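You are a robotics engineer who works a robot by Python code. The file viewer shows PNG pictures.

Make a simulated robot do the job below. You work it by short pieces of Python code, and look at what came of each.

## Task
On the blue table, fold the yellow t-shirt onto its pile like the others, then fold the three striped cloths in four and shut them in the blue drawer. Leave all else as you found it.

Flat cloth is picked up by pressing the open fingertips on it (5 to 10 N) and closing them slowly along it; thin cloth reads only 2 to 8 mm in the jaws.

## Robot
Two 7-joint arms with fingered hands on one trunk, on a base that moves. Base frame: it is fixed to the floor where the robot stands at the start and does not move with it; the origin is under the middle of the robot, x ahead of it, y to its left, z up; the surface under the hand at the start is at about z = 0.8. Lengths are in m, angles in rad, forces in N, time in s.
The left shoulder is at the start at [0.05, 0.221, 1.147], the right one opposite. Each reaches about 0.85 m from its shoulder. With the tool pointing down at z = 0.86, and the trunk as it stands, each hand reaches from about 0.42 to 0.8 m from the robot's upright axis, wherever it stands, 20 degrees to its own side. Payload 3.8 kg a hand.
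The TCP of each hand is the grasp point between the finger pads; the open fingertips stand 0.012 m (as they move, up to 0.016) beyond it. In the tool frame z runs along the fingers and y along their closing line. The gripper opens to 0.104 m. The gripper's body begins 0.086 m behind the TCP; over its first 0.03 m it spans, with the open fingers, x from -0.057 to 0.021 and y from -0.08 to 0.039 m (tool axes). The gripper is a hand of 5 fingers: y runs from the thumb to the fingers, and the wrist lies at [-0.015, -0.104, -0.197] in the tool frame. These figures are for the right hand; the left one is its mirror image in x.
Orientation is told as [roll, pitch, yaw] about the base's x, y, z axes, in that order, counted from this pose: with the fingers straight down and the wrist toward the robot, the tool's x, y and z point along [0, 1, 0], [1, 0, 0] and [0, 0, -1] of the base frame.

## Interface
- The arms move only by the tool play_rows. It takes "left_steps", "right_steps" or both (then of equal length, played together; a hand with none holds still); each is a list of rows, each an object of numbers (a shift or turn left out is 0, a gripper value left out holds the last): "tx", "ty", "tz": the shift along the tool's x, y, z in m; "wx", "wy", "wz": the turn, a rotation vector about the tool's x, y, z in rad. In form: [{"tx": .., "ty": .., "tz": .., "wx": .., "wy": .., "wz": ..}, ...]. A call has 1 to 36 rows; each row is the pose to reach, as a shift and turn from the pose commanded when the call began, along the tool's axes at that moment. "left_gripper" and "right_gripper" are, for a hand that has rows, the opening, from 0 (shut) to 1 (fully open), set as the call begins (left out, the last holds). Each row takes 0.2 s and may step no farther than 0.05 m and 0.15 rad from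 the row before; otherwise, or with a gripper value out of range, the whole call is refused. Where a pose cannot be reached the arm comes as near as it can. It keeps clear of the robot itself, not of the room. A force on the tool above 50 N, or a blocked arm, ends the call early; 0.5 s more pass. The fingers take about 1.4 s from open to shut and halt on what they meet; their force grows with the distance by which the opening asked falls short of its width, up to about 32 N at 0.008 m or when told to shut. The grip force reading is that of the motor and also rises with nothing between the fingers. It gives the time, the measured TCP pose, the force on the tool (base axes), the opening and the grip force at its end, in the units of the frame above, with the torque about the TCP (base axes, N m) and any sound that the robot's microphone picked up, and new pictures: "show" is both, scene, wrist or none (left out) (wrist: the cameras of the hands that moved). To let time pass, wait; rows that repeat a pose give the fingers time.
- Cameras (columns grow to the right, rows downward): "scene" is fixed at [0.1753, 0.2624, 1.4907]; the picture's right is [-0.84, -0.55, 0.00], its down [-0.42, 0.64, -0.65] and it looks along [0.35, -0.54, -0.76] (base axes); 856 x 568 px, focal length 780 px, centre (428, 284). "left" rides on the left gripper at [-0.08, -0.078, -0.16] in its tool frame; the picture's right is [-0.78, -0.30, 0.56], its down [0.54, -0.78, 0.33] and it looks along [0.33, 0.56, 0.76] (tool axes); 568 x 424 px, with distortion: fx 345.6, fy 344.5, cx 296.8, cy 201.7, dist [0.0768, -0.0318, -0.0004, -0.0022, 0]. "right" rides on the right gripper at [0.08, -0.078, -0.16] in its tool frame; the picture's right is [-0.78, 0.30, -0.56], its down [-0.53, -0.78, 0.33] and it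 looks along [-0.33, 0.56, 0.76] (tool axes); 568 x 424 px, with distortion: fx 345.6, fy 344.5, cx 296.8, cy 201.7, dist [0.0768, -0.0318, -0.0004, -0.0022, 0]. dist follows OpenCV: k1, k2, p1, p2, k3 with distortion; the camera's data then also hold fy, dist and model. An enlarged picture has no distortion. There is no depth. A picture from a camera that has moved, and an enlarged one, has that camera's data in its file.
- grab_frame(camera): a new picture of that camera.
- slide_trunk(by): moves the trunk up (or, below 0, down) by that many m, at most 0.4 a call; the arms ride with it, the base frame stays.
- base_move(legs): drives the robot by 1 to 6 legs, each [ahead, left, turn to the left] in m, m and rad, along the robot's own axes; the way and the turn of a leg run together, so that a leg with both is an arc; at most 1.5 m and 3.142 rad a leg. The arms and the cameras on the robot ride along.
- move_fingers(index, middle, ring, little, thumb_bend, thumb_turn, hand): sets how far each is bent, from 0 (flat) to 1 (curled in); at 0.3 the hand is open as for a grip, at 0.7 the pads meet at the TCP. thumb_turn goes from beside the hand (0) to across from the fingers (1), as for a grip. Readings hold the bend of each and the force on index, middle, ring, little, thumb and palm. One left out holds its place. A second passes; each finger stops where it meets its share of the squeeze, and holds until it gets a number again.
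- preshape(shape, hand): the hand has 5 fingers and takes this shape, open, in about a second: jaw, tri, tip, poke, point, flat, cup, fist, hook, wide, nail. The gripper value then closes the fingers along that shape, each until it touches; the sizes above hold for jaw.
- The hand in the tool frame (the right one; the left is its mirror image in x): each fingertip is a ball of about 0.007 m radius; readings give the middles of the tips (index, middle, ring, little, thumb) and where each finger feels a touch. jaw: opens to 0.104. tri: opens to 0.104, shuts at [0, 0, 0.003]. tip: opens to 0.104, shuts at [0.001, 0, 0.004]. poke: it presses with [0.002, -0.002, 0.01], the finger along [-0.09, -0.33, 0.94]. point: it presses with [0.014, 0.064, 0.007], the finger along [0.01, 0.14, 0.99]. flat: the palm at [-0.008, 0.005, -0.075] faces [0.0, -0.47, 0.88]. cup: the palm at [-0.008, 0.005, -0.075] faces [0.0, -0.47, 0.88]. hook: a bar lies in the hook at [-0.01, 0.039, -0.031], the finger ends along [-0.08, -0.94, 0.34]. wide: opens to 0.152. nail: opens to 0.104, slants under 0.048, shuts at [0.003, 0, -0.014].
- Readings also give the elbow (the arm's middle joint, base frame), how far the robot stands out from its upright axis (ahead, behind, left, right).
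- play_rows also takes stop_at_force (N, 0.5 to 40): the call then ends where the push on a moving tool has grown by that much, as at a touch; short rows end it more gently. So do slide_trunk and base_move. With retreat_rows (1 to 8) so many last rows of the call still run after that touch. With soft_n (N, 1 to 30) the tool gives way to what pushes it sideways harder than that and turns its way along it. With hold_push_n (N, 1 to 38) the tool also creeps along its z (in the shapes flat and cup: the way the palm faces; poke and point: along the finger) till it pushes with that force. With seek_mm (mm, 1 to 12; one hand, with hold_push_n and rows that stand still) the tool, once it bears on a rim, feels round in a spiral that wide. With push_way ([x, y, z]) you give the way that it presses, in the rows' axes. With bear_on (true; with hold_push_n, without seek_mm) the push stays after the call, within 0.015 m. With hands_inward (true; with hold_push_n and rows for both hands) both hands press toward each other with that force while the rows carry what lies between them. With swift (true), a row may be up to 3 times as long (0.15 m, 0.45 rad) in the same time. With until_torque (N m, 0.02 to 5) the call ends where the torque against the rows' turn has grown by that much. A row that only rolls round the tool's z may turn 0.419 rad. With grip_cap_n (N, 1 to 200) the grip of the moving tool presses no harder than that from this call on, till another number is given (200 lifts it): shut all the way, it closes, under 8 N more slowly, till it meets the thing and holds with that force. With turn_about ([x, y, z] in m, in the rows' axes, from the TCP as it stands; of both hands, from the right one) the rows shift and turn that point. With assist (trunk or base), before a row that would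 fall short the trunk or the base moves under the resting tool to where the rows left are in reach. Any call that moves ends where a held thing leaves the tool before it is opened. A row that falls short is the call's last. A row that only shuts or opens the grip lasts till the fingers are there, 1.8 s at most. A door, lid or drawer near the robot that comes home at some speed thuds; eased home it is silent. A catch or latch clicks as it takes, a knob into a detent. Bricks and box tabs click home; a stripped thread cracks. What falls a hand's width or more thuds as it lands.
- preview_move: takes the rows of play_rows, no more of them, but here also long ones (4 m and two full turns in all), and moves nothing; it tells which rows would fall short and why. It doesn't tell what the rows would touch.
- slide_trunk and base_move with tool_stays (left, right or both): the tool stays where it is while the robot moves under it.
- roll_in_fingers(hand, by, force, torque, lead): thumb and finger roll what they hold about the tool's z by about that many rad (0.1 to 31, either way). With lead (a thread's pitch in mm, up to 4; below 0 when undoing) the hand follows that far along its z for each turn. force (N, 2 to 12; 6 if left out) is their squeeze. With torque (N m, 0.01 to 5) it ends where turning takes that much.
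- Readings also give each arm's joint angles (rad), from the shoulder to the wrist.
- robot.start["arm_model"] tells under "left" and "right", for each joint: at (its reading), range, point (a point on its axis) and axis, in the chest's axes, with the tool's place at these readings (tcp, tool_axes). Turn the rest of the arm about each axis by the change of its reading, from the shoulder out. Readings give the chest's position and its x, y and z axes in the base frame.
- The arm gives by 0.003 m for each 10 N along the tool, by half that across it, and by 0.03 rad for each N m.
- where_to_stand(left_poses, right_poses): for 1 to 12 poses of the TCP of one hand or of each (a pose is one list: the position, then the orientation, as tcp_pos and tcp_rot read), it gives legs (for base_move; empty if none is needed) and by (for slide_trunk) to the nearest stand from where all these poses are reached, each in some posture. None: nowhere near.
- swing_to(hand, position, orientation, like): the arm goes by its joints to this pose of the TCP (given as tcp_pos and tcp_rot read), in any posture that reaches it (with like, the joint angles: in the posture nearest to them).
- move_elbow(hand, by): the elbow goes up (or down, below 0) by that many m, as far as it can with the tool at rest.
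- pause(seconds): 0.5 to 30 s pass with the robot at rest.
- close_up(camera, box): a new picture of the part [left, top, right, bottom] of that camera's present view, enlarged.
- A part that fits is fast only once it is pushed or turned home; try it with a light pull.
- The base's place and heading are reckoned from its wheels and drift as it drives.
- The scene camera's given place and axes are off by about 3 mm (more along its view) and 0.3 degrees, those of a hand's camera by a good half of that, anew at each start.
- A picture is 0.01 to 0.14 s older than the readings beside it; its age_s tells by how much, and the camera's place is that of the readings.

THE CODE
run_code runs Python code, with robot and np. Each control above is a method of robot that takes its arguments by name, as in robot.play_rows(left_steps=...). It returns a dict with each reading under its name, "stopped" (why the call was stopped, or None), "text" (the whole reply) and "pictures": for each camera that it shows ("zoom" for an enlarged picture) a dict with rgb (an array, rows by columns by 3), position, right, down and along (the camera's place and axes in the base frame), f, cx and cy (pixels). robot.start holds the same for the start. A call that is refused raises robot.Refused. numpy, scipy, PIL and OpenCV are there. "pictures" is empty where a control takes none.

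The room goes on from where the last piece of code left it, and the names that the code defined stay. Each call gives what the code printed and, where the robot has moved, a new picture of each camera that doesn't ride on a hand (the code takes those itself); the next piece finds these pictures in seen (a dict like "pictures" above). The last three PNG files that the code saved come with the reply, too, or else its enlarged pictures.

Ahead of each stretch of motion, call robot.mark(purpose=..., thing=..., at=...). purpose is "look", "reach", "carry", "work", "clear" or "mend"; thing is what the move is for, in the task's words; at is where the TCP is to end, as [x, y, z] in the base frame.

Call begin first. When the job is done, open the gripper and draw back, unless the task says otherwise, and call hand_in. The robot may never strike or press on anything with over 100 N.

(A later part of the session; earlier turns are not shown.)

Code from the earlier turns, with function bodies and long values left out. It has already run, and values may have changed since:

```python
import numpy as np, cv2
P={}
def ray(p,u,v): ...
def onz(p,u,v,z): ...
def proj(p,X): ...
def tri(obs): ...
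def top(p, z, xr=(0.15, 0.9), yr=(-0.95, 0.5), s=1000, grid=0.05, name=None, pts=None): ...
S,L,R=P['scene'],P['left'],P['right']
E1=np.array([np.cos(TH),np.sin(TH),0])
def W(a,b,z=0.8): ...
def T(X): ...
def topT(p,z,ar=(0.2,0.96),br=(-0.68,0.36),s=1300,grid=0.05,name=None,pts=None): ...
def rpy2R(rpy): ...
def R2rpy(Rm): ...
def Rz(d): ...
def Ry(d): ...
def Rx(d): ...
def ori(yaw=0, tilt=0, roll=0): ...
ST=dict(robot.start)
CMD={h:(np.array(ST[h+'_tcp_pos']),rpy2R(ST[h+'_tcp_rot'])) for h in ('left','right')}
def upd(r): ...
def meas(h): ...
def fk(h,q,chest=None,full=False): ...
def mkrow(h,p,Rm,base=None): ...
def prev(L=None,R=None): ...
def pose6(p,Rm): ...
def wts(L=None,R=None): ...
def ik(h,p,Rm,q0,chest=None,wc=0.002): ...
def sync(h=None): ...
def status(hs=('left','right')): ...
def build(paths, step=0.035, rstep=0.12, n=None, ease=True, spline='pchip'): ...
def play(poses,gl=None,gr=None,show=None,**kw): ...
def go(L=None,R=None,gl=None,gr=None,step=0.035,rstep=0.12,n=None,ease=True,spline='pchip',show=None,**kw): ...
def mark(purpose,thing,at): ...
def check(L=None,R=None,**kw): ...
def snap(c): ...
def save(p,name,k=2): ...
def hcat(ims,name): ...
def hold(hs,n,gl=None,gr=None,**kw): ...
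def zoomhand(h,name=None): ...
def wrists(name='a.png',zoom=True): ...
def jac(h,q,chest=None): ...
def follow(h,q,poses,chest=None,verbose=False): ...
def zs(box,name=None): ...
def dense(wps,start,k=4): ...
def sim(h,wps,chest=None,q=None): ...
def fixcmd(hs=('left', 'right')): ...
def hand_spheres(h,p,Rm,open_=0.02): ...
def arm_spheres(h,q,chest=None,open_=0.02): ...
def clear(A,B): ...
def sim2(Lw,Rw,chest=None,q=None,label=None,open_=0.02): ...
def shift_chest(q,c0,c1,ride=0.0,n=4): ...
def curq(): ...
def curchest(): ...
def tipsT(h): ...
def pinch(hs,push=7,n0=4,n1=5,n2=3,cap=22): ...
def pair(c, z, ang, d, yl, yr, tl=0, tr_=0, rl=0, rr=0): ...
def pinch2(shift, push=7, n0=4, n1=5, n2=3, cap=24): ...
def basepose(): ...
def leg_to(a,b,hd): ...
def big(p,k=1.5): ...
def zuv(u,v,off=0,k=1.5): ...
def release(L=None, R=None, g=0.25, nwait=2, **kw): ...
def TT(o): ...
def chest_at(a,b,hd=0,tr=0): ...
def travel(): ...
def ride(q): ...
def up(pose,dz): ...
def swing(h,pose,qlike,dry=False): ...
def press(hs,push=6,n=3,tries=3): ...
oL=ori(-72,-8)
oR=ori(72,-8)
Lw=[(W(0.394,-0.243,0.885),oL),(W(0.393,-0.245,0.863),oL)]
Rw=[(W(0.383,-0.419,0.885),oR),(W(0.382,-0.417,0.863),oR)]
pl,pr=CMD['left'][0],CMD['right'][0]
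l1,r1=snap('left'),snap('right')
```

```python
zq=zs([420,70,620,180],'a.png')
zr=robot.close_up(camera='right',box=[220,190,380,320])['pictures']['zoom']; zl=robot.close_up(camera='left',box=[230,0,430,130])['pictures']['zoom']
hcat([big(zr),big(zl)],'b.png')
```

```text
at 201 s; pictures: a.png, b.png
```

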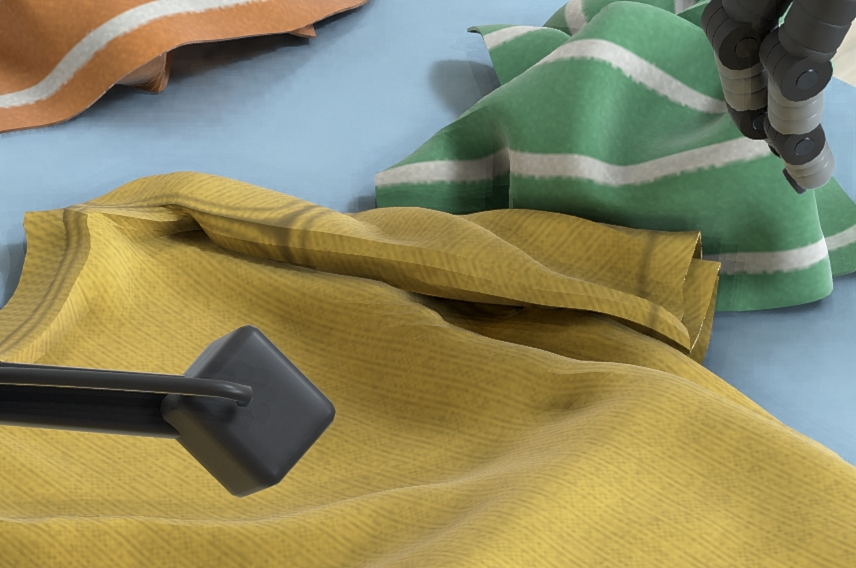

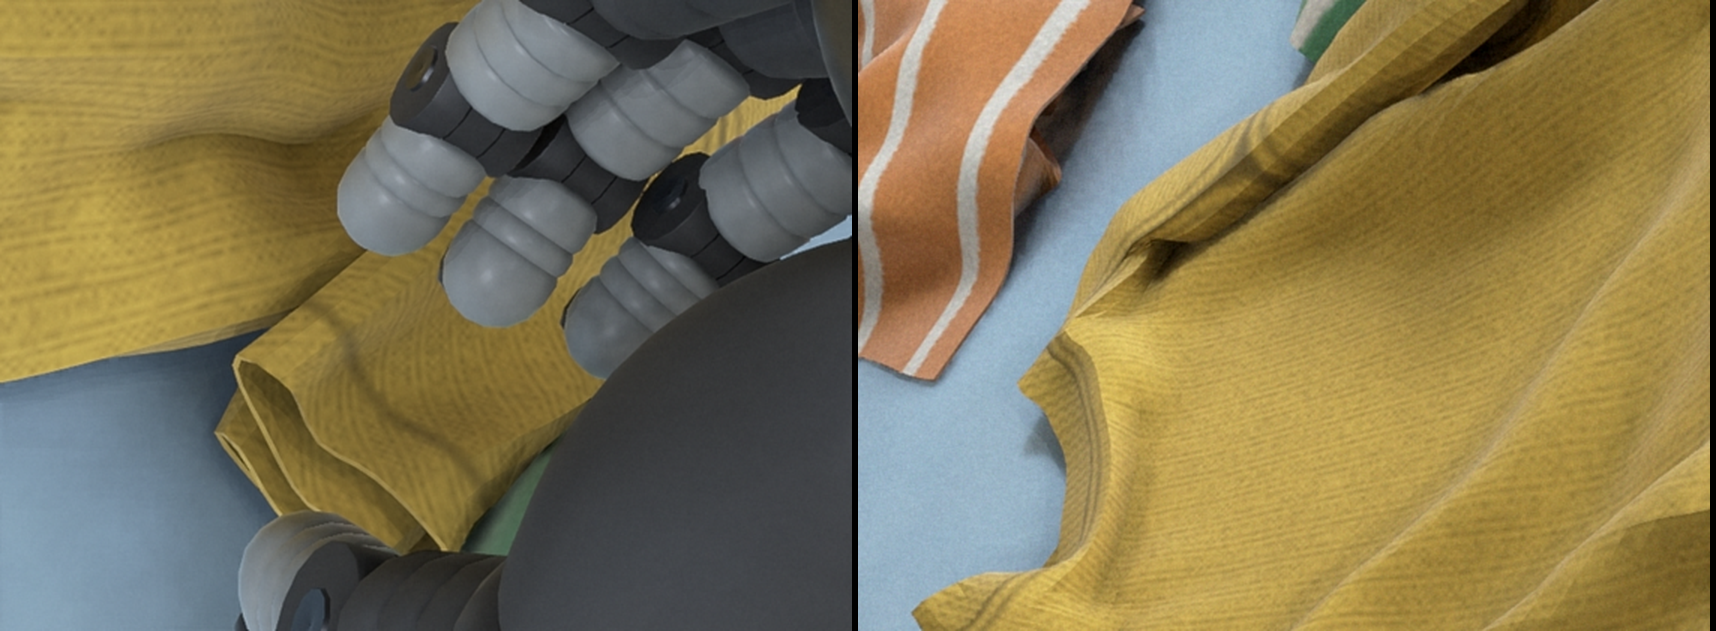

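```python
print('tip',TT([(zq,690,350),(zr,*zuv(236,362))]))
print('hemline',TT([(zq,645,320),(zr,*zuv(312,303))]))
print('lower corner',TT([(zq,698,368),(zr,*zuv(217,432))]))
print('outer upper',TT([(zq,698,232),(zr,*zuv(455,555))]))
print('shoulder seam',TT([(zq,305,268),(zl,*zuv(1278,182,858))]))
print('collar R',TT([(zq,25,212),(zl,*zuv(1019,383,858))]))
print('collar L',TT([(zl,*zuv(913,611,858)),(P['right'],938-568,112)]))
print('cavity',TT([(zq,445,308),(zl,*zuv(1470,70,858))]))
s0=seen['scene'] if 'scene' in seen else S
print('left tip',T(onz(S,334,247,0.805)),T(onz(S,408,252,0.805)),'armpit',T(onz(P['left'],362,237,0.805)))
```

```text
tip (array([ 0.5389, -0.4603,  0.8145]), array([0.0013, 0.0013]))
hemline (array([ 0.5519, -0.4533,  0.8226]), array([0.0004, 0.0004]))
lower corner (array([ 0.5402, -0.4695,  0.8013]), array([0.0017, 0.0017]))
outer upper (array([ 0.5651, -0.4983,  0.826 ]), array([0.0019, 0.0019]))
shoulder seam (array([ 0.6464, -0.3929,  0.8287]), array([0.0048, 0.0048]))
collar R (array([ 0.7253, -0.3528,  0.8289]), array([0.002, 0.002]))
collar L (array([ 0.7414, -0.2832,  0.8255]), array([0.0012, 0.0012]))
cavity (array([ 0.6159, -0.4352,  0.8049]), array([0.0018, 0.0018]))
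left tip [ 0.6453 -0.1058  0.805 ] [ 0.5744 -0.1601  0.805 ] armpit [ 0.5825 -0.1793  0.805 ]
at 201 s; pictures: none, as the robot has not moved
```

```python
hd_=np.array([np.cos(np.radians(29)),np.sin(np.radians(29))])
c0=np.array([0.546,-0.473]); oc=ori(29,42)
pre=(W(*(c0-hd_*0.025),0.831),oc); cg=(W(*(c0+hd_*0.021),0.829),oc)
Rw=[(W(*(c0-hd_*0.04),0.875),ori(38,28)),pre,cg]
Rf=[(W(0.59,-0.49,0.885),ori(28,25)),(W(0.618,-0.515,0.928),ori(25,12)),(W(0.625,-0.42,0.955),ori(12,10)),(W(0.625,-0.32,0.91),ori(0,12)),(W(0.622,-0.265,0.828),ori(-10,15))]
Lh=(W(0.615,-0.09,0.89),ori(-55,3))
sim2([Lh]*8,Rw+Rf); check(R=Rw+Rf)
```

```text
l: err 0.000@0 marg 0.83 j4@1 elb [0.22 0.08 1.07] | r: err 0.000@0 marg 0.31 j2@7 elb [ 0.1  -0.72  0.97] |  clear (0.073, 6, 11) @ 7
23 rows; every row is in reach
at 201 s; pictures: scene
```

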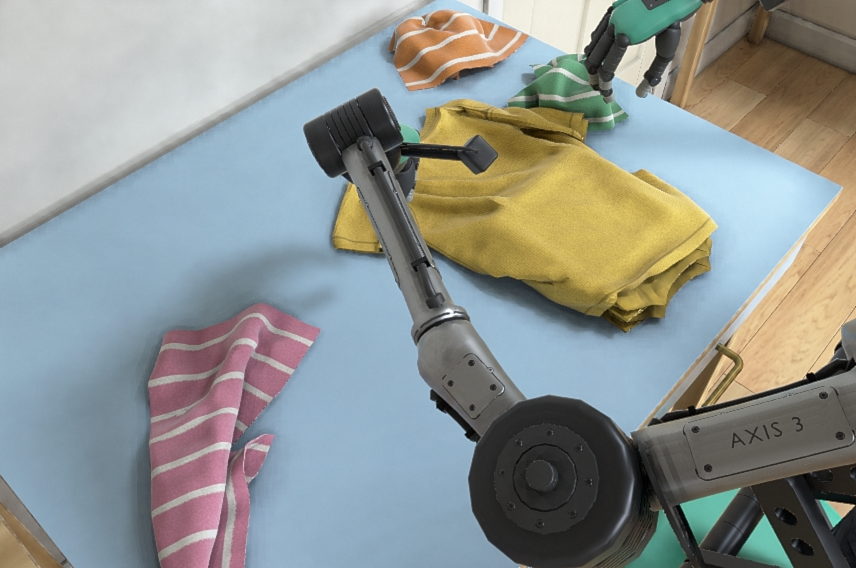

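```python
mark('mend','yellow t-shirt',cg[0])
go(L=[(W(0.60,-0.105,0.893),ori(-55,3)),Lh],R=Rw[:2],gr=0.26,step=0.025); status(['right'])
zr=zoomhand('right'); zq=zs([480,40,720,200]); hcat([zq['rgb'],zr['rgb']],'a.png')
print(tipsT('right'))
```

```text
right T [ 0.523  -0.4858  0.8305] cmd [ 0.5241 -0.4851  0.831 ] yaw/tilt/roll [28.7 42.   0. ] F [2.  2.2 1.5] w 0.0277 gf 0.0 ff [0.0, 0.1, 0.1, 0.0, 0.0, 0.1] q [0.059, 0.738, -0.452, 1.808, 0.654, -0.054, -0.014]
t 202.9 stopped None base [ 0.0013 -0.3283] 0.04 chest [-0.0056 -0.3304  1.2043] bow 5.0 [-0.275, 0.181]
[[ 0.5362 -0.471   0.8412]
 [ 0.5431 -0.487   0.8414]
 [ 0.5502 -0.5032  0.8449]
 [ 0.5512 -0.5197  0.8548]
 [ 0.511  -0.4927  0.8147]]
at 203 s; pictures: scene, a.png
```

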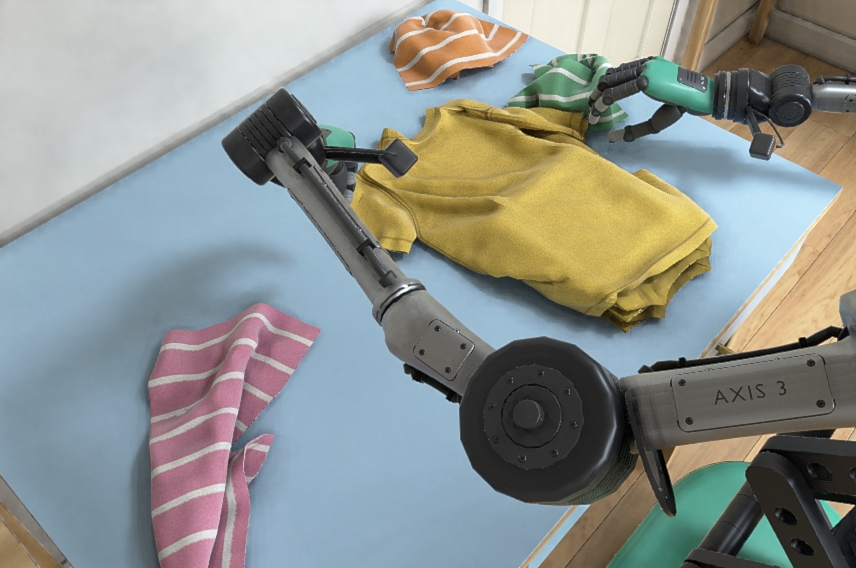

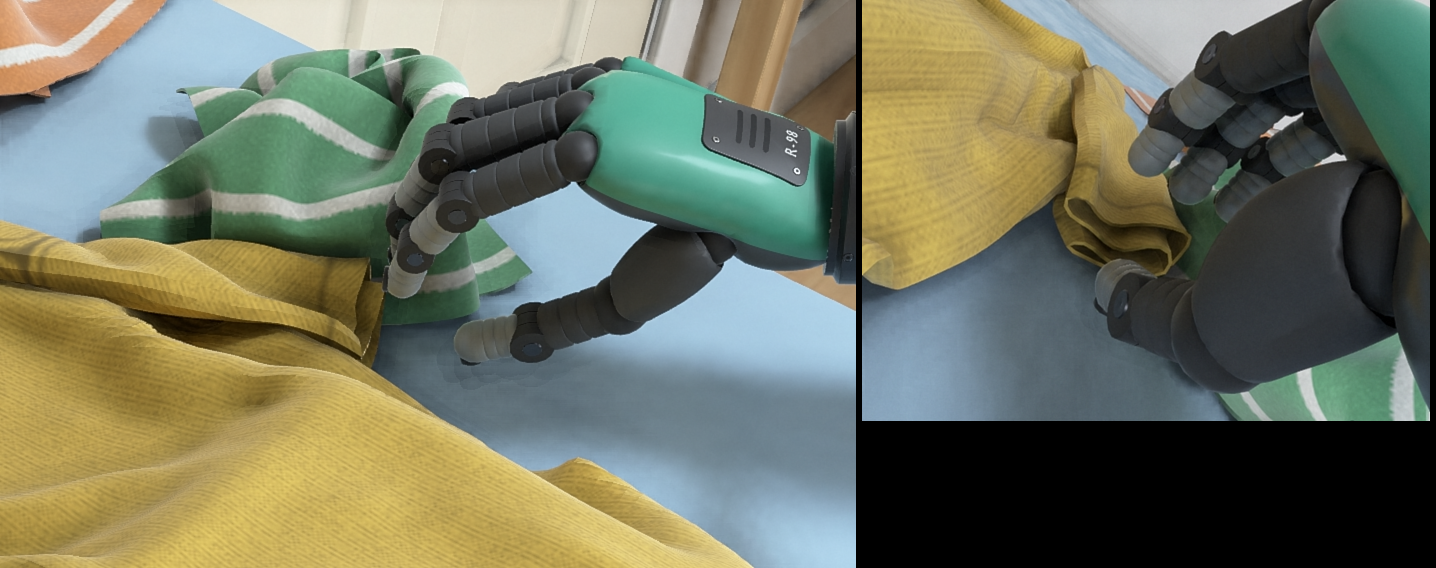

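```python
status()
p=snap('scene')
from PIL import Image
Image.fromarray(p['rgb']).save('s0.png')
wrists('w0.png',False)
print(cg, pre)
for w in Rf: print(T(w[0]).round(3))
import inspect
```

```text
left T [ 0.6156 -0.0903  0.8918] cmd [ 0.615 -0.09   0.89 ] yaw/tilt/roll [-55.    3.    0.4] F [-0.5  0.   0.4] w 0.0319 gf 0.0 ff [0.1, 0.0, 0.1, 0.0, 0.1, 0.1] q [1.012, 0.695, -0.785, 1.147, 1.482, -1.133, -0.822]
right T [ 0.523  -0.4858  0.8305] cmd [ 0.5241 -0.4851  0.831 ] yaw/tilt/roll [28.7 42.   0. ] F [2.  2.2 1.5] w 0.0277 gf 0.0 ff [0.0, 0.1, 0.1, 0.0, 0.0, 0.1] q [0.059, 0.738, -0.452, 1.808, 0.654, -0.054, -0.014]
t 202.9 stopped None base [ 0.0013 -0.3283] 0.04 chest [-0.0056 -0.3304  1.2043] bow 5.0 [-0.275, 0.181]
(array([ 0.4798, -0.55  ,  0.829 ]), array([[-0.333 ,  0.7007,  0.6309],
       [ 0.9429,  0.2475,  0.2228],
       [ 0.    ,  0.6691, -0.7431]])) (array([ 0.4364, -0.5654,  0.831 ]), array([[-0.333 ,  0.7007,  0.6309],
       [ 0.9429,  0.2475,  0.2228],
       [ 0.    ,  0.6691, -0.7431]]))
[ 0.59  -0.49   0.885]
[ 0.618 -0.515  0.928]
[ 0.625 -0.42   0.955]
[ 0.625 -0.32   0.91 ]
[ 0.622 -0.265  0.828]
at 203 s; pictures: s0.png, w0.png
```

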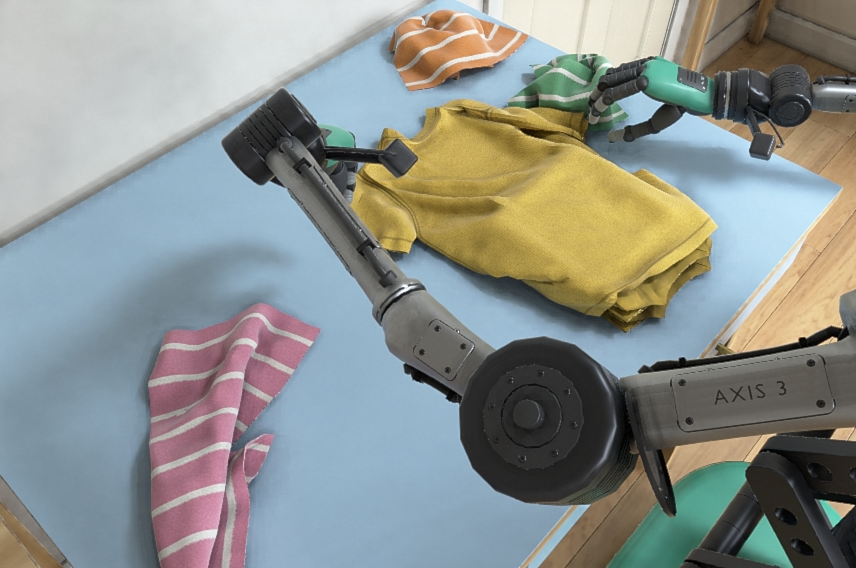

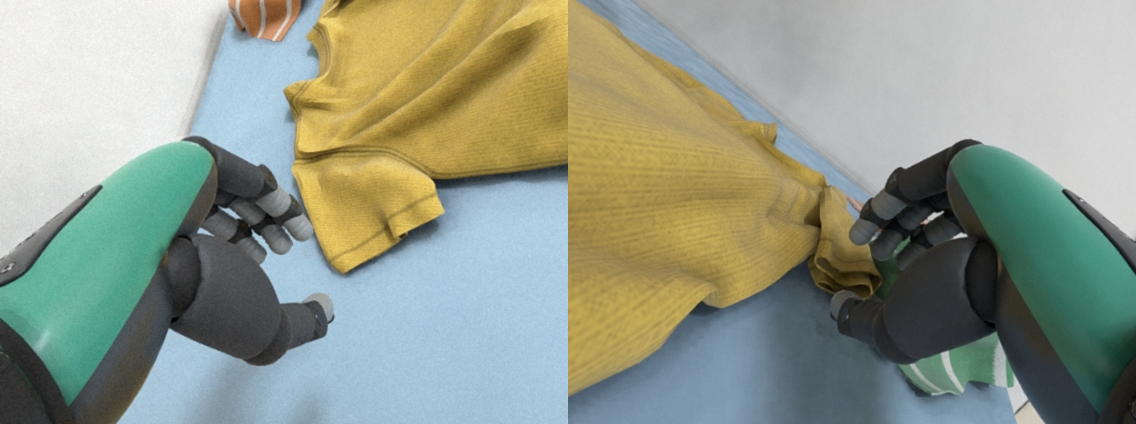

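```python
mark('reach','yellow t-shirt, right sleeve',cg[0])
go(R=[cg],step=0.02)
status(['right'])
hold(['right'],5,gr=0,grip_cap_n=13)
status(['right'])
a=zoomhand('right')['rgb']
z=zs((480,40,680,180))
hcat([a,z['rgb']],'a.png')
```

```text
right T [ 0.5632 -0.4635  0.828 ] cmd [ 0.5644 -0.4628  0.829 ] yaw/tilt/roll [28.6 41.8  0.1] F [1.7 2.  1.5] w 0.0277 gf 0.1 ff [0.0, 0.0, 0.0, 0.0, 0.0, 0.1] q [0.23, 0.654, -0.55, 1.672, 0.654, -0.082, -0.021]
t 204.1 stopped None base [ 0.0013 -0.3283] 0.04 chest [-0.0055 -0.3306  1.2043] bow 5.0 [-0.275, 0.181]
right T [ 0.5633 -0.4636  0.8283] cmd [ 0.5644 -0.4628  0.829 ] yaw/tilt/roll [28.6 41.9  0. ] F [1.9 1.9 2. ] w 0.0 gf 13.4 ff [0.1, 0.1, 0.0, 0.0, 0.1, 0.0] q [0.229, 0.654, -0.548, 1.674, 0.654, -0.082, -0.021]
t 206.5 stopped None base [ 0.0013 -0.3283] 0.04 chest [-0.0054 -0.3306  1.2043] bow 5.0 [-0.275, 0.181]
at 207 s; pictures: scene, a.png
```

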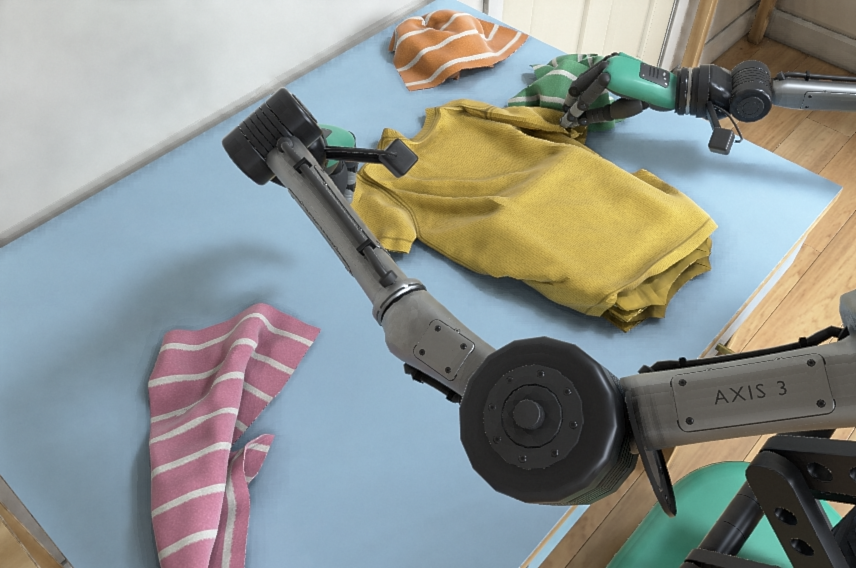

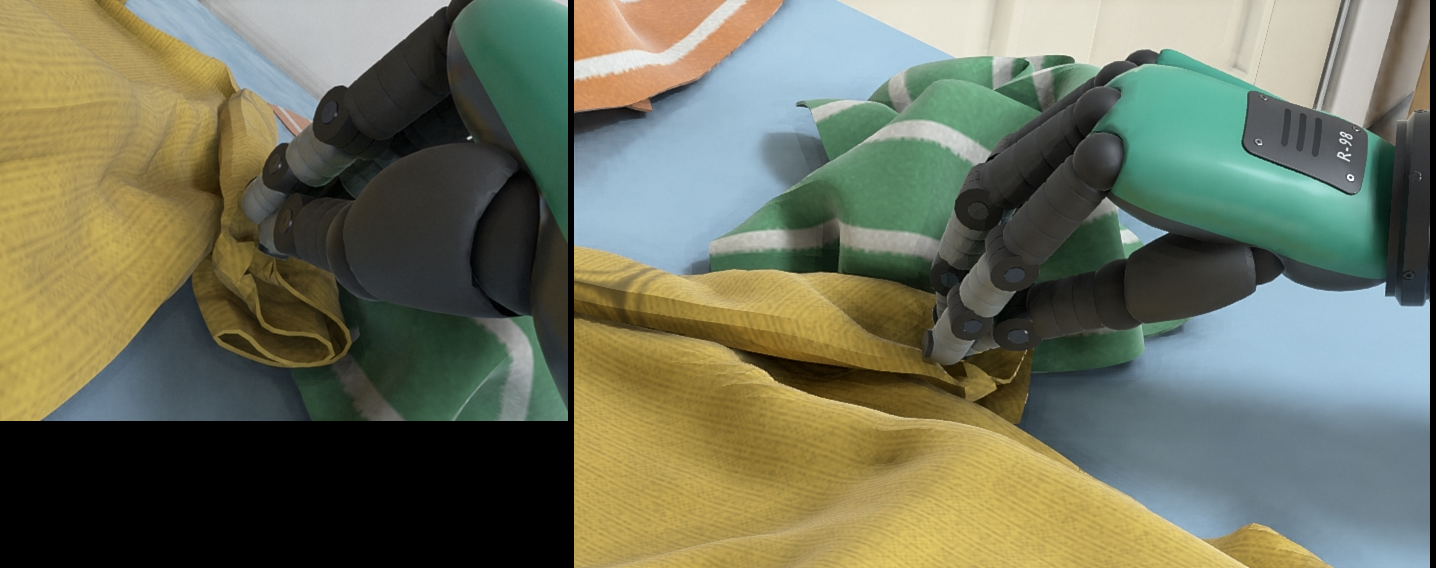

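```python
a=robot.close_up(camera='right',box=[220,170,360,310])['pictures']['zoom']['rgb']
z=zs((535,90,615,150))
hcat([a,z['rgb']],'a.png')
print(tipsT('right'))
print({k:v for k,v in ST.items() if 'right' in k})
```

```text
[[ 0.5643 -0.4544  0.8275]
 [ 0.5729 -0.4714  0.8244]
 [ 0.5768 -0.4882  0.8274]
 [ 0.5786 -0.5042  0.8388]
 [ 0.5637 -0.4641  0.825 ]]
{'right_tcp_pos': [0.4786, -0.5506, 0.8283], 'right_tcp_rot': [0.0, -0.731, 0.333], 'right_wrist_force': [2.2, 1.6, 2.0], 'right_ft_torque': [-0.24, 0.37, -0.08], 'right_gripper_width': 0.0, 'right_gripper_force': 13.4, 'right_shape': 'jaw', 'right_bend': [0.69, 0.71, 0.71, 0.72, 0.7, 1.0], 'right_finger forces': [0.1, 0.1, 0.0, 0.0, 0.1, 0.0], 'right_fingertips': [[0.0076, 0.0034, 0.0041], [-0.0115, 0.0009, 0.006], [-0.0281, -0.0006, 0.0007], [-0.043, 0.0025, -0.0118], [-0.0007, -0.0021, 0.0025]], 'right_joint angles': [0.229, 0.654, -0.548, 1.674, 0.654, -0.082, -0.021], 'right_elbow': [-0.026, -0.7229, 0.9661], "right joints allow a turn about the tool's z of": [0.524, -4.887], 'right_mean force': [2.15, 1.68, 1.76], 'right_touch': [None, None, None, None, [0.0039, -0.0291, 0.0122]], 'stopped in row 2 (right hand)': 'the held thing left the tool; the commanded pose is now the measured one'}
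at 209 s; pictures: a.png
```

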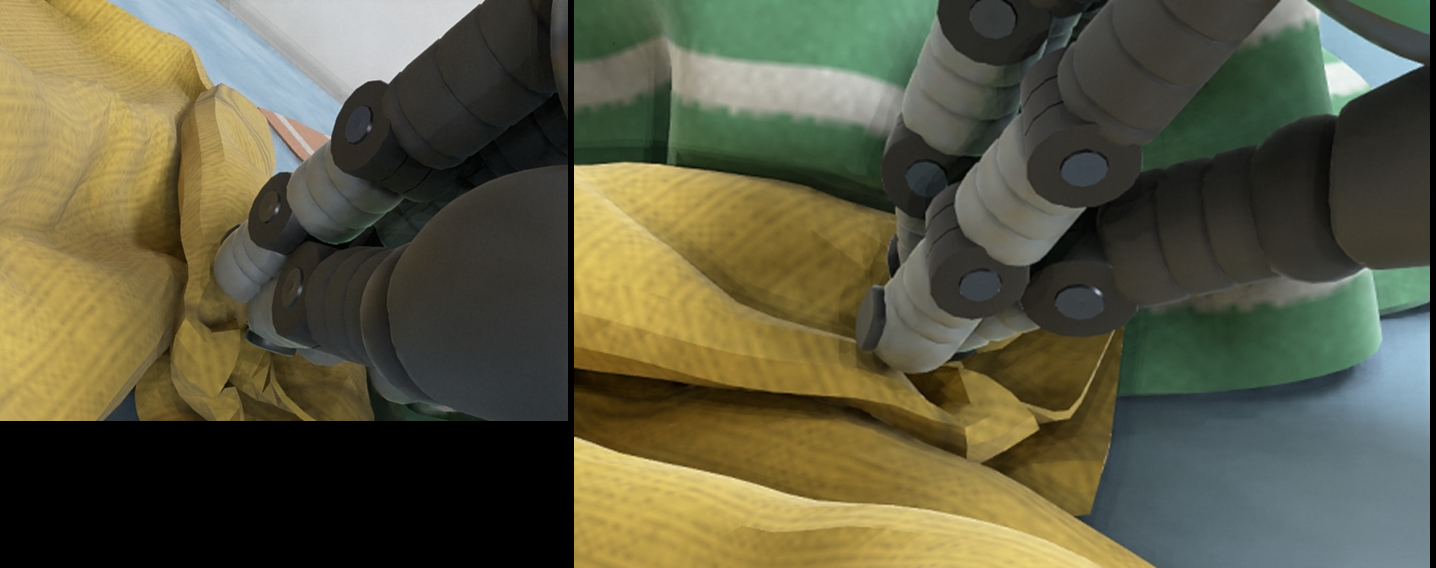

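```python
pre2=(W(0.517,-0.492,0.836),ori(29,40))
mark('mend','yellow t-shirt, right sleeve',pre2[0])
release(R=[(W(0.560,-0.465,0.836),ori(29,42)),pre2],g=0.36,nwait=2,step=0.025)
status(['right']); print(tipsT('right'))
pr=snap('right')
a=robot.close_up(camera='right',box=[180,150,400,340])['pictures']['zoom']
z=zs((520,70,660,170))
hcat([a['rgb'],z['rgb']],'a.png'); print(a['rgb'].shape,z['rgb'].shape)
```

```text
right T [ 0.5172 -0.4925  0.8357] cmd [ 0.517 -0.492  0.836] yaw/tilt/roll [28.7 40.   0. ] F [2.1 2.  1.2] w 0.0365 gf 0.0 ff [0.0, 0.0, 0.0, 0.0, 0.1, 0.0] q [0.031, 0.761, -0.415, 1.855, 0.648, -0.113, 0.01]
t 210.8 stopped None base [ 0.0013 -0.3283] 0.04 chest [-0.0053 -0.3306  1.2043] bow 5.0 [-0.275, 0.181]
[[ 0.5342 -0.4767  0.8494]
 [ 0.5424 -0.4904  0.8496]
 [ 0.547  -0.5074  0.8526]
 [ 0.5483 -0.5227  0.8628]
 [ 0.5    -0.5017  0.8164]]
(421, 568, 3) (568, 856, 3)
at 211 s; pictures: scene, a.png
```

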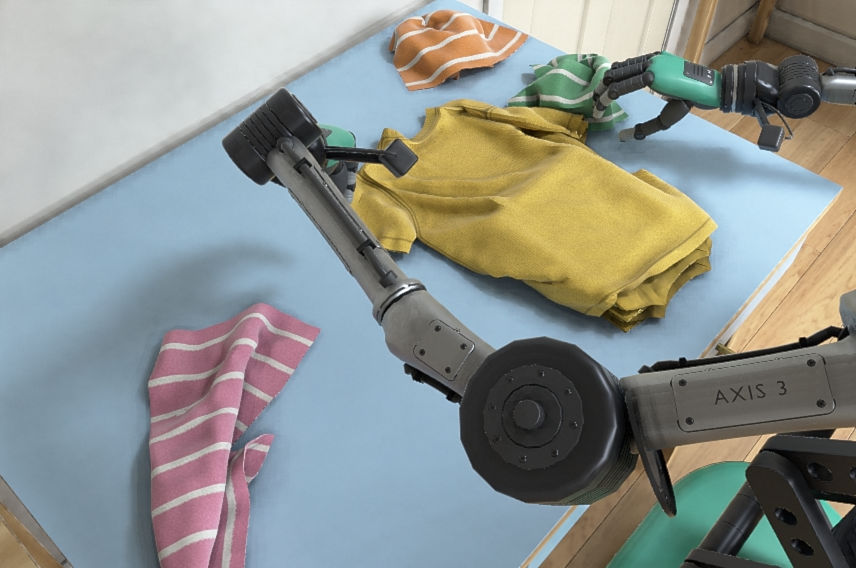

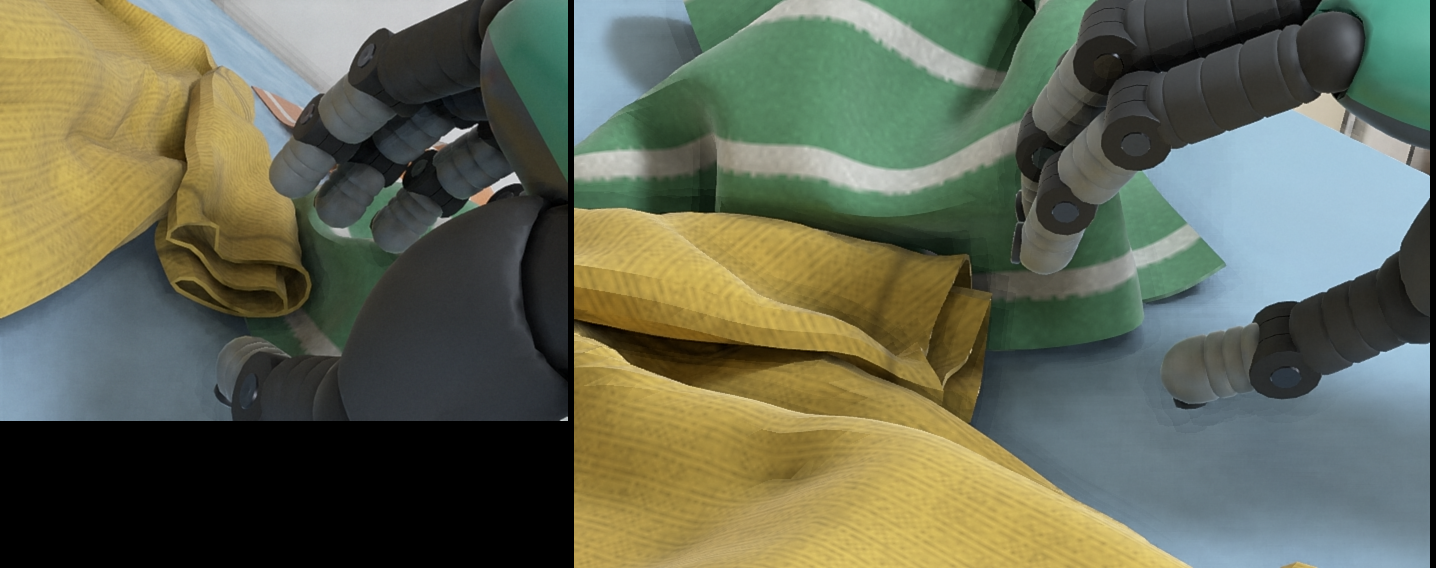

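```python
print('tip',TT([(a,168,238),(z,369,393)]))
print('tip2',TT([(a,215,226),(z,354,360)]))
print('outer',TT([(a,300,262),(z,394,258)]))
for uv in [(247,320),(244,345),(235,316),(172,285),(157,240),(290,316)]: print(uv,T(onz(a,*uv,0.802)).round(3))
for uv in [(414,351),(400,420),(560,335),(650,265)]: print('s',uv,T(onz(z,*uv,0.802)).round(3))
```

```text
tip (array([ 0.5413, -0.4625,  0.8094]), array([0.0025, 0.0025]))
tip2 (array([ 0.5505, -0.468 ,  0.8151]), array([0.0007, 0.0007]))
outer (array([ 0.5597, -0.495 ,  0.823 ]), array([0.001, 0.001]))
(247, 320) [ 0.548 -0.494  0.802]
(244, 345) [ 0.535 -0.498  0.802]
(235, 316) [ 0.544 -0.491  0.802]
(172, 285) [ 0.532 -0.472  0.802]
(157, 240) [ 0.545 -0.458  0.802]
(290, 316) [ 0.57  -0.503  0.802]
s (414, 351) [ 0.549 -0.495  0.802]
s (400, 420) [ 0.537 -0.471  0.802]
s (560, 335) [ 0.527 -0.524  0.802]
s (650, 265) [ 0.526 -0.562  0.802]
at 211 s; pictures: none, as the robot has not moved
```

```python
Rm=ori(29,40)
mark('reach','yellow t-shirt, right sleeve',W(0.579,-0.462,0.827))
go(R=[(W(0.526,-0.477,0.832),Rm),(W(0.530,-0.475,0.820),Rm)],step=0.008,stop_at_force=2.5)
status(['right']); print(tipsT('right')[-1])
fixcmd(['right'])
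z0=T(CMD['right'][0])[2]
dn=(CMD['right'][1].T@np.array([0,0,-1.])).tolist()
go(R=[(W(0.579,-0.462,z0),Rm)],step=0.012,hold_push_n=2.5,push_way=dn)
status(['right']); print(tipsT('right')[-1])
a=robot.close_up(camera='right',box=[180,150,400,340])['pictures']['zoom']
z=zs((520,70,660,170))
hcat([a['rgb'],z['rgb']],'a.png')
```

```text
>> stopped in row 6 (right hand) : the force on the tool changed by as much as was asked; the commanded pose now lies on the row's line, as far along as the tool got
STOPPED stopped in row 6 (right hand): the force on the tool changed by as much as was asked; the commanded pose now lies on the row's line, as far along as the tool got
right T [ 0.5293 -0.4763  0.8232] cmd [ 0.5293 -0.4763  0.8232] yaw/tilt/roll [28.7 40.   0.1] F [ 0.2 -0.2  1.2] w 0.0372 gf 0.2 ff [0.0, 0.0, 0.1, 0.0, 0.8, 0.1] q [0.093, 0.695, -0.466, 1.785, 0.627, -0.115, -0.009]
t 212.9 stopped stopped in row 6 (right hand): the force on the tool changed by as much as was asked; the commanded pose now lies on the row's line, as far along as the tool got base [ 0.0013 -0.3283] 0.04 chest [-0.0055 -0.3305  1.2043] bow 5.0 [-0.276, 0.18]
[ 0.5127 -0.484   0.8036]
right T [ 0.5785 -0.4619  0.8239] cmd [ 0.5785 -0.4619  0.8239] yaw/tilt/roll [29.1 39.8 -0.1] F [-1.1 -0.9  2.4] w 0.038 gf 0.0 ff [0.1, 0.0, 0.1, 0.0, 2.0, 0.1] q [0.318, 0.656, -0.611, 1.613, 0.675, -0.112, -0.005]
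t 214.5 stopped None base [ 0.0013 -0.3283] 0.04 chest [-0.0059 -0.331   1.2042] bow 5.0 [-0.276, 0.18]
[ 0.5619 -0.4711  0.8042]
at 215 s; pictures: scene, a.png
```

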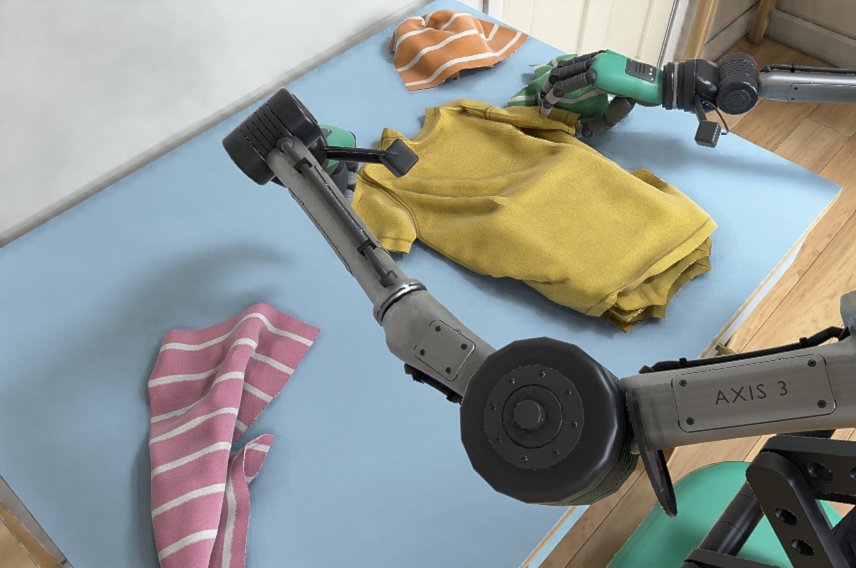

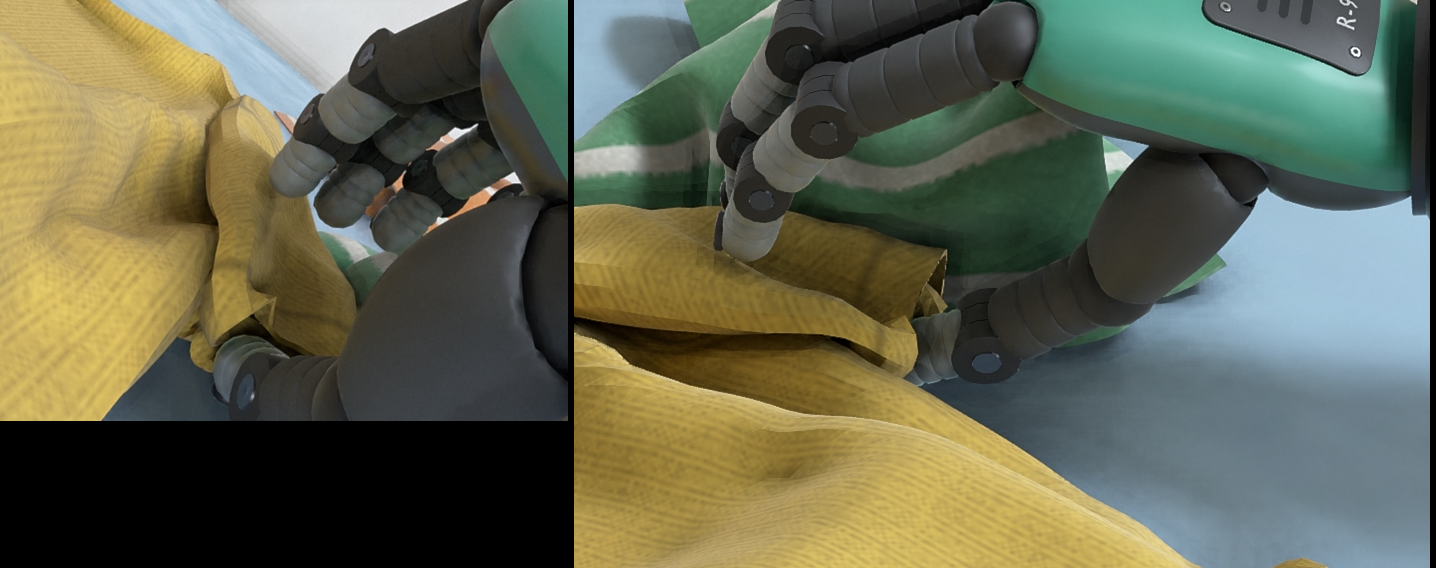

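```python
p0,R0_=CMD['right']
tgt=(W(0.579,-0.464,0.816),ori(27,34))
rows=build({'right':[tgt]},n=4,ease=False)
play({'right':rows['right']+[tgt]*2},gr=0,grip_cap_n=7)
status(['right'])
hold(['right'],2,gr=0,grip_cap_n=14)
status(['right']); print(ST['right_fingertips'],ST['right_touch'])
a=robot.close_up(camera='right',box=[180,150,400,340])['pictures']['zoom']
z=zs((520,70,660,170))
hcat([a['rgb'],z['rgb']],'a.png')
```

```text
right T [ 0.5793 -0.4647  0.8148] cmd [ 0.579 -0.464  0.816] yaw/tilt/roll [27.1 34.   0.1] F [-0.4 -0.4  0.6] w 0.0038 gf 0.0 ff [0.0, 0.0, 0.1, 0.0, 0.1, 0.1] q [0.297, 0.592, -0.532, 1.628, 0.607, -0.279, 0.007]
t 216.2 stopped None base [ 0.0013 -0.3283] 0.04 chest [-0.0054 -0.3308  1.2042] bow 5.0 [-0.276, 0.18]
right T [ 0.5794 -0.4645  0.8155] cmd [ 0.579 -0.464  0.816] yaw/tilt/roll [27.  34.1  0.1] F [-0.4 -0.3  1.1] w 0.0 gf 14.0 ff [0.0, 0.0, 0.1, 0.0, 0.0, 0.0] q [0.297, 0.592, -0.532, 1.63, 0.607, -0.279, 0.007]
t 217.0 stopped None base [ 0.0013 -0.3283] 0.04 chest [-0.0055 -0.3308  1.2042] bow 5.0 [-0.276, 0.18]
[[0.0043, 0.0053, 0.0049], [-0.0119, 0.0032, 0.0053], [-0.0273, 0.0002, -0.0002], [-0.0421, 0.0019, -0.0117], [-0.0011, -0.0104, 0.0047]] [None, None, None, None, [0.0038, -0.0306, 0.0119]]
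at 217 s; pictures: scene, a.png
```

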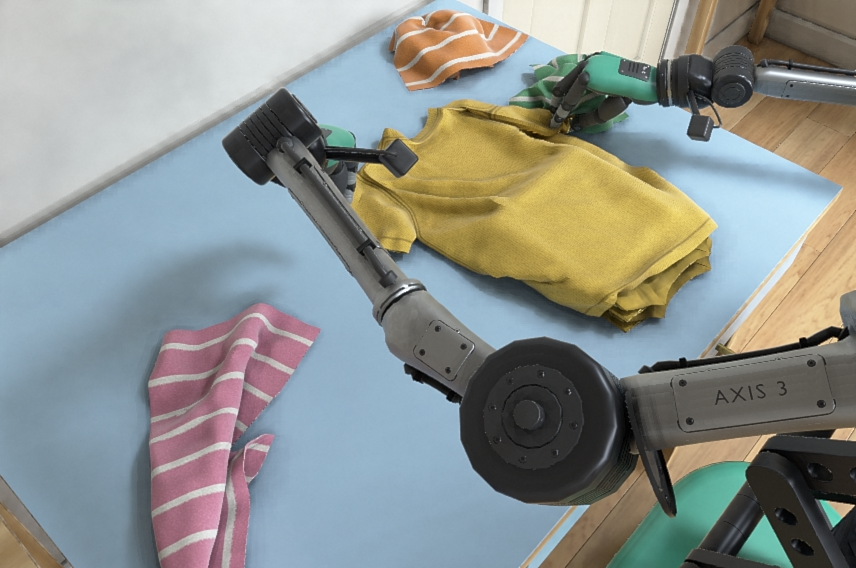

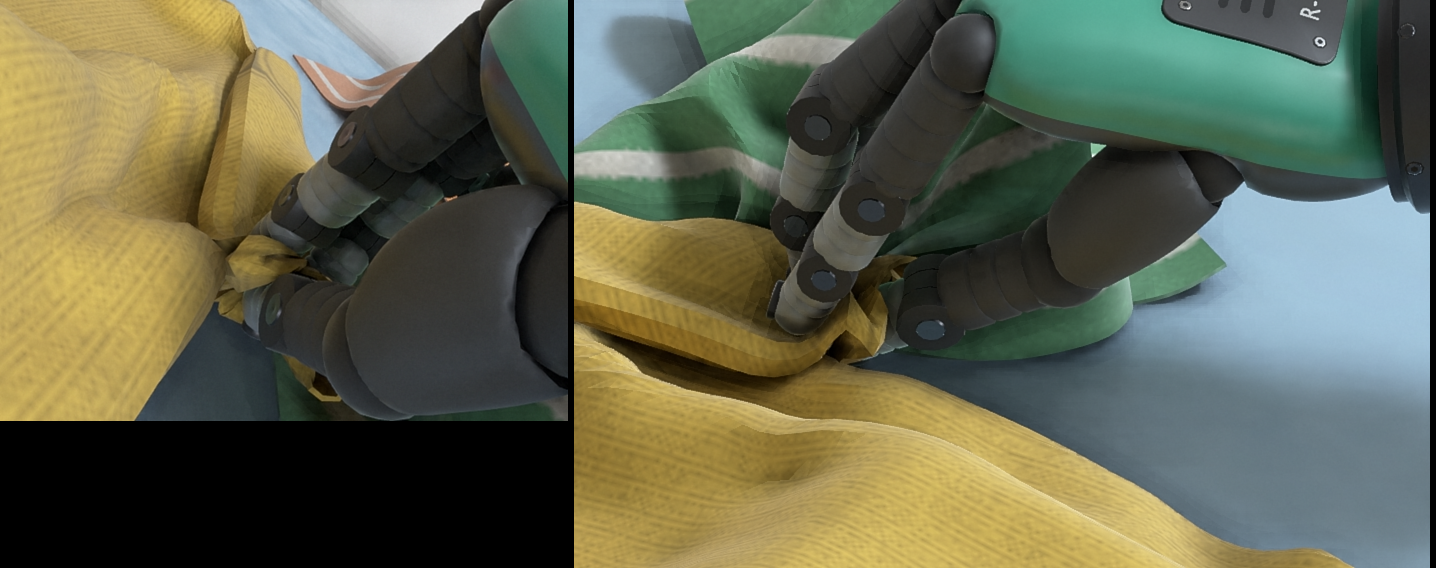

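```python
mark('work','yellow t-shirt, right sleeve',W(0.592,-0.478,0.89))
go(R=[(W(0.582,-0.470,0.845),ori(25,34)),(W(0.592,-0.478,0.89),ori(20,30))],step=0.02)
status(['right'])
a=snap('right')
z=zs((420,20,720,220))
hcat([a['rgb'],z['rgb']],'a.png')
```

```text
right T [ 0.5923 -0.478   0.8893] cmd [ 0.592 -0.478  0.89 ] yaw/tilt/roll [19.9 30.1 -0.2] F [-0.7 -0.5 -0.1] w 0.0 gf 14.0 ff [0.0, 0.1, 0.1, 0.1, 0.0, 0.1] q [0.305, 0.489, -0.353, 1.812, 0.405, -0.658, 0.148]
t 218.8 stopped None base [ 0.0013 -0.3283] 0.04 chest [-0.0054 -0.3308  1.2042] bow 5.0 [-0.276, 0.18]
at 219 s; pictures: scene, a.png
```

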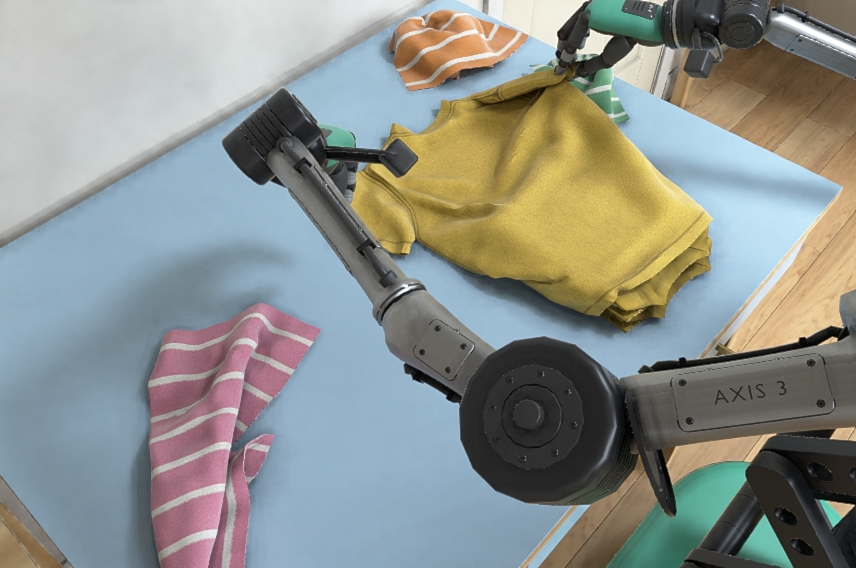

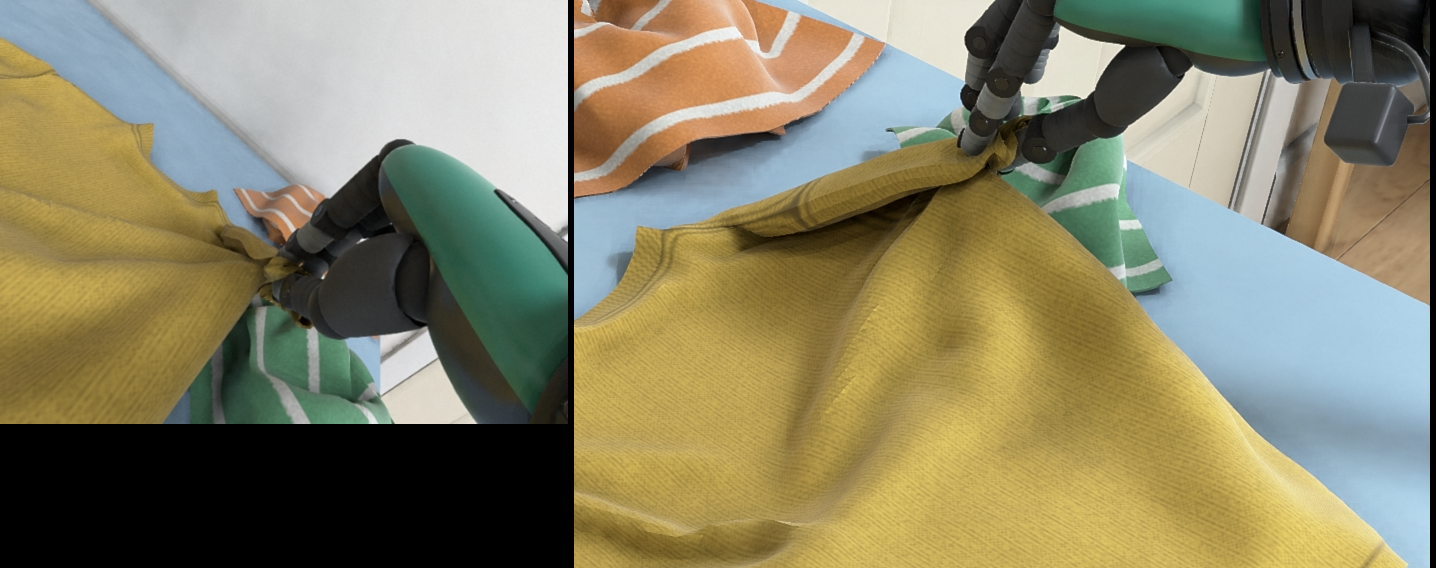

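```python
Rf=[(W(0.593,-0.425,0.905),ori(12,27)),(W(0.592,-0.368,0.886),ori(4,24)),(W(0.590,-0.337,0.838),ori(0,20))]
print(check(R=Rf))
mark('work','yellow t-shirt, right sleeve',Rf[-1][0])
go(R=Rf,step=0.02)
status(['right'])
wrists('a.png',False)
z=zs((380,60,760,340),'b.png')
```

```text
7 rows; every row is in reach
None
right T [ 0.59   -0.337   0.8367] cmd [ 0.59  -0.337  0.838] yaw/tilt/roll [ 0.2 20.1 -0.1] F [-1.7 -1.9 -0.1] w 0.0 gf 13.5 ff [0.0, 0.0, 0.0, 0.1, 0.1, 0.1] q [0.564, 0.164, -0.803, 1.536, -0.3, -1.075, 0.929]
t 221.8 stopped None base [ 0.0013 -0.3283] 0.04 chest [-0.006  -0.3308  1.2051] bow 5.0 [-0.276, 0.18]
at 222 s; pictures: scene, a.png, b.png
```

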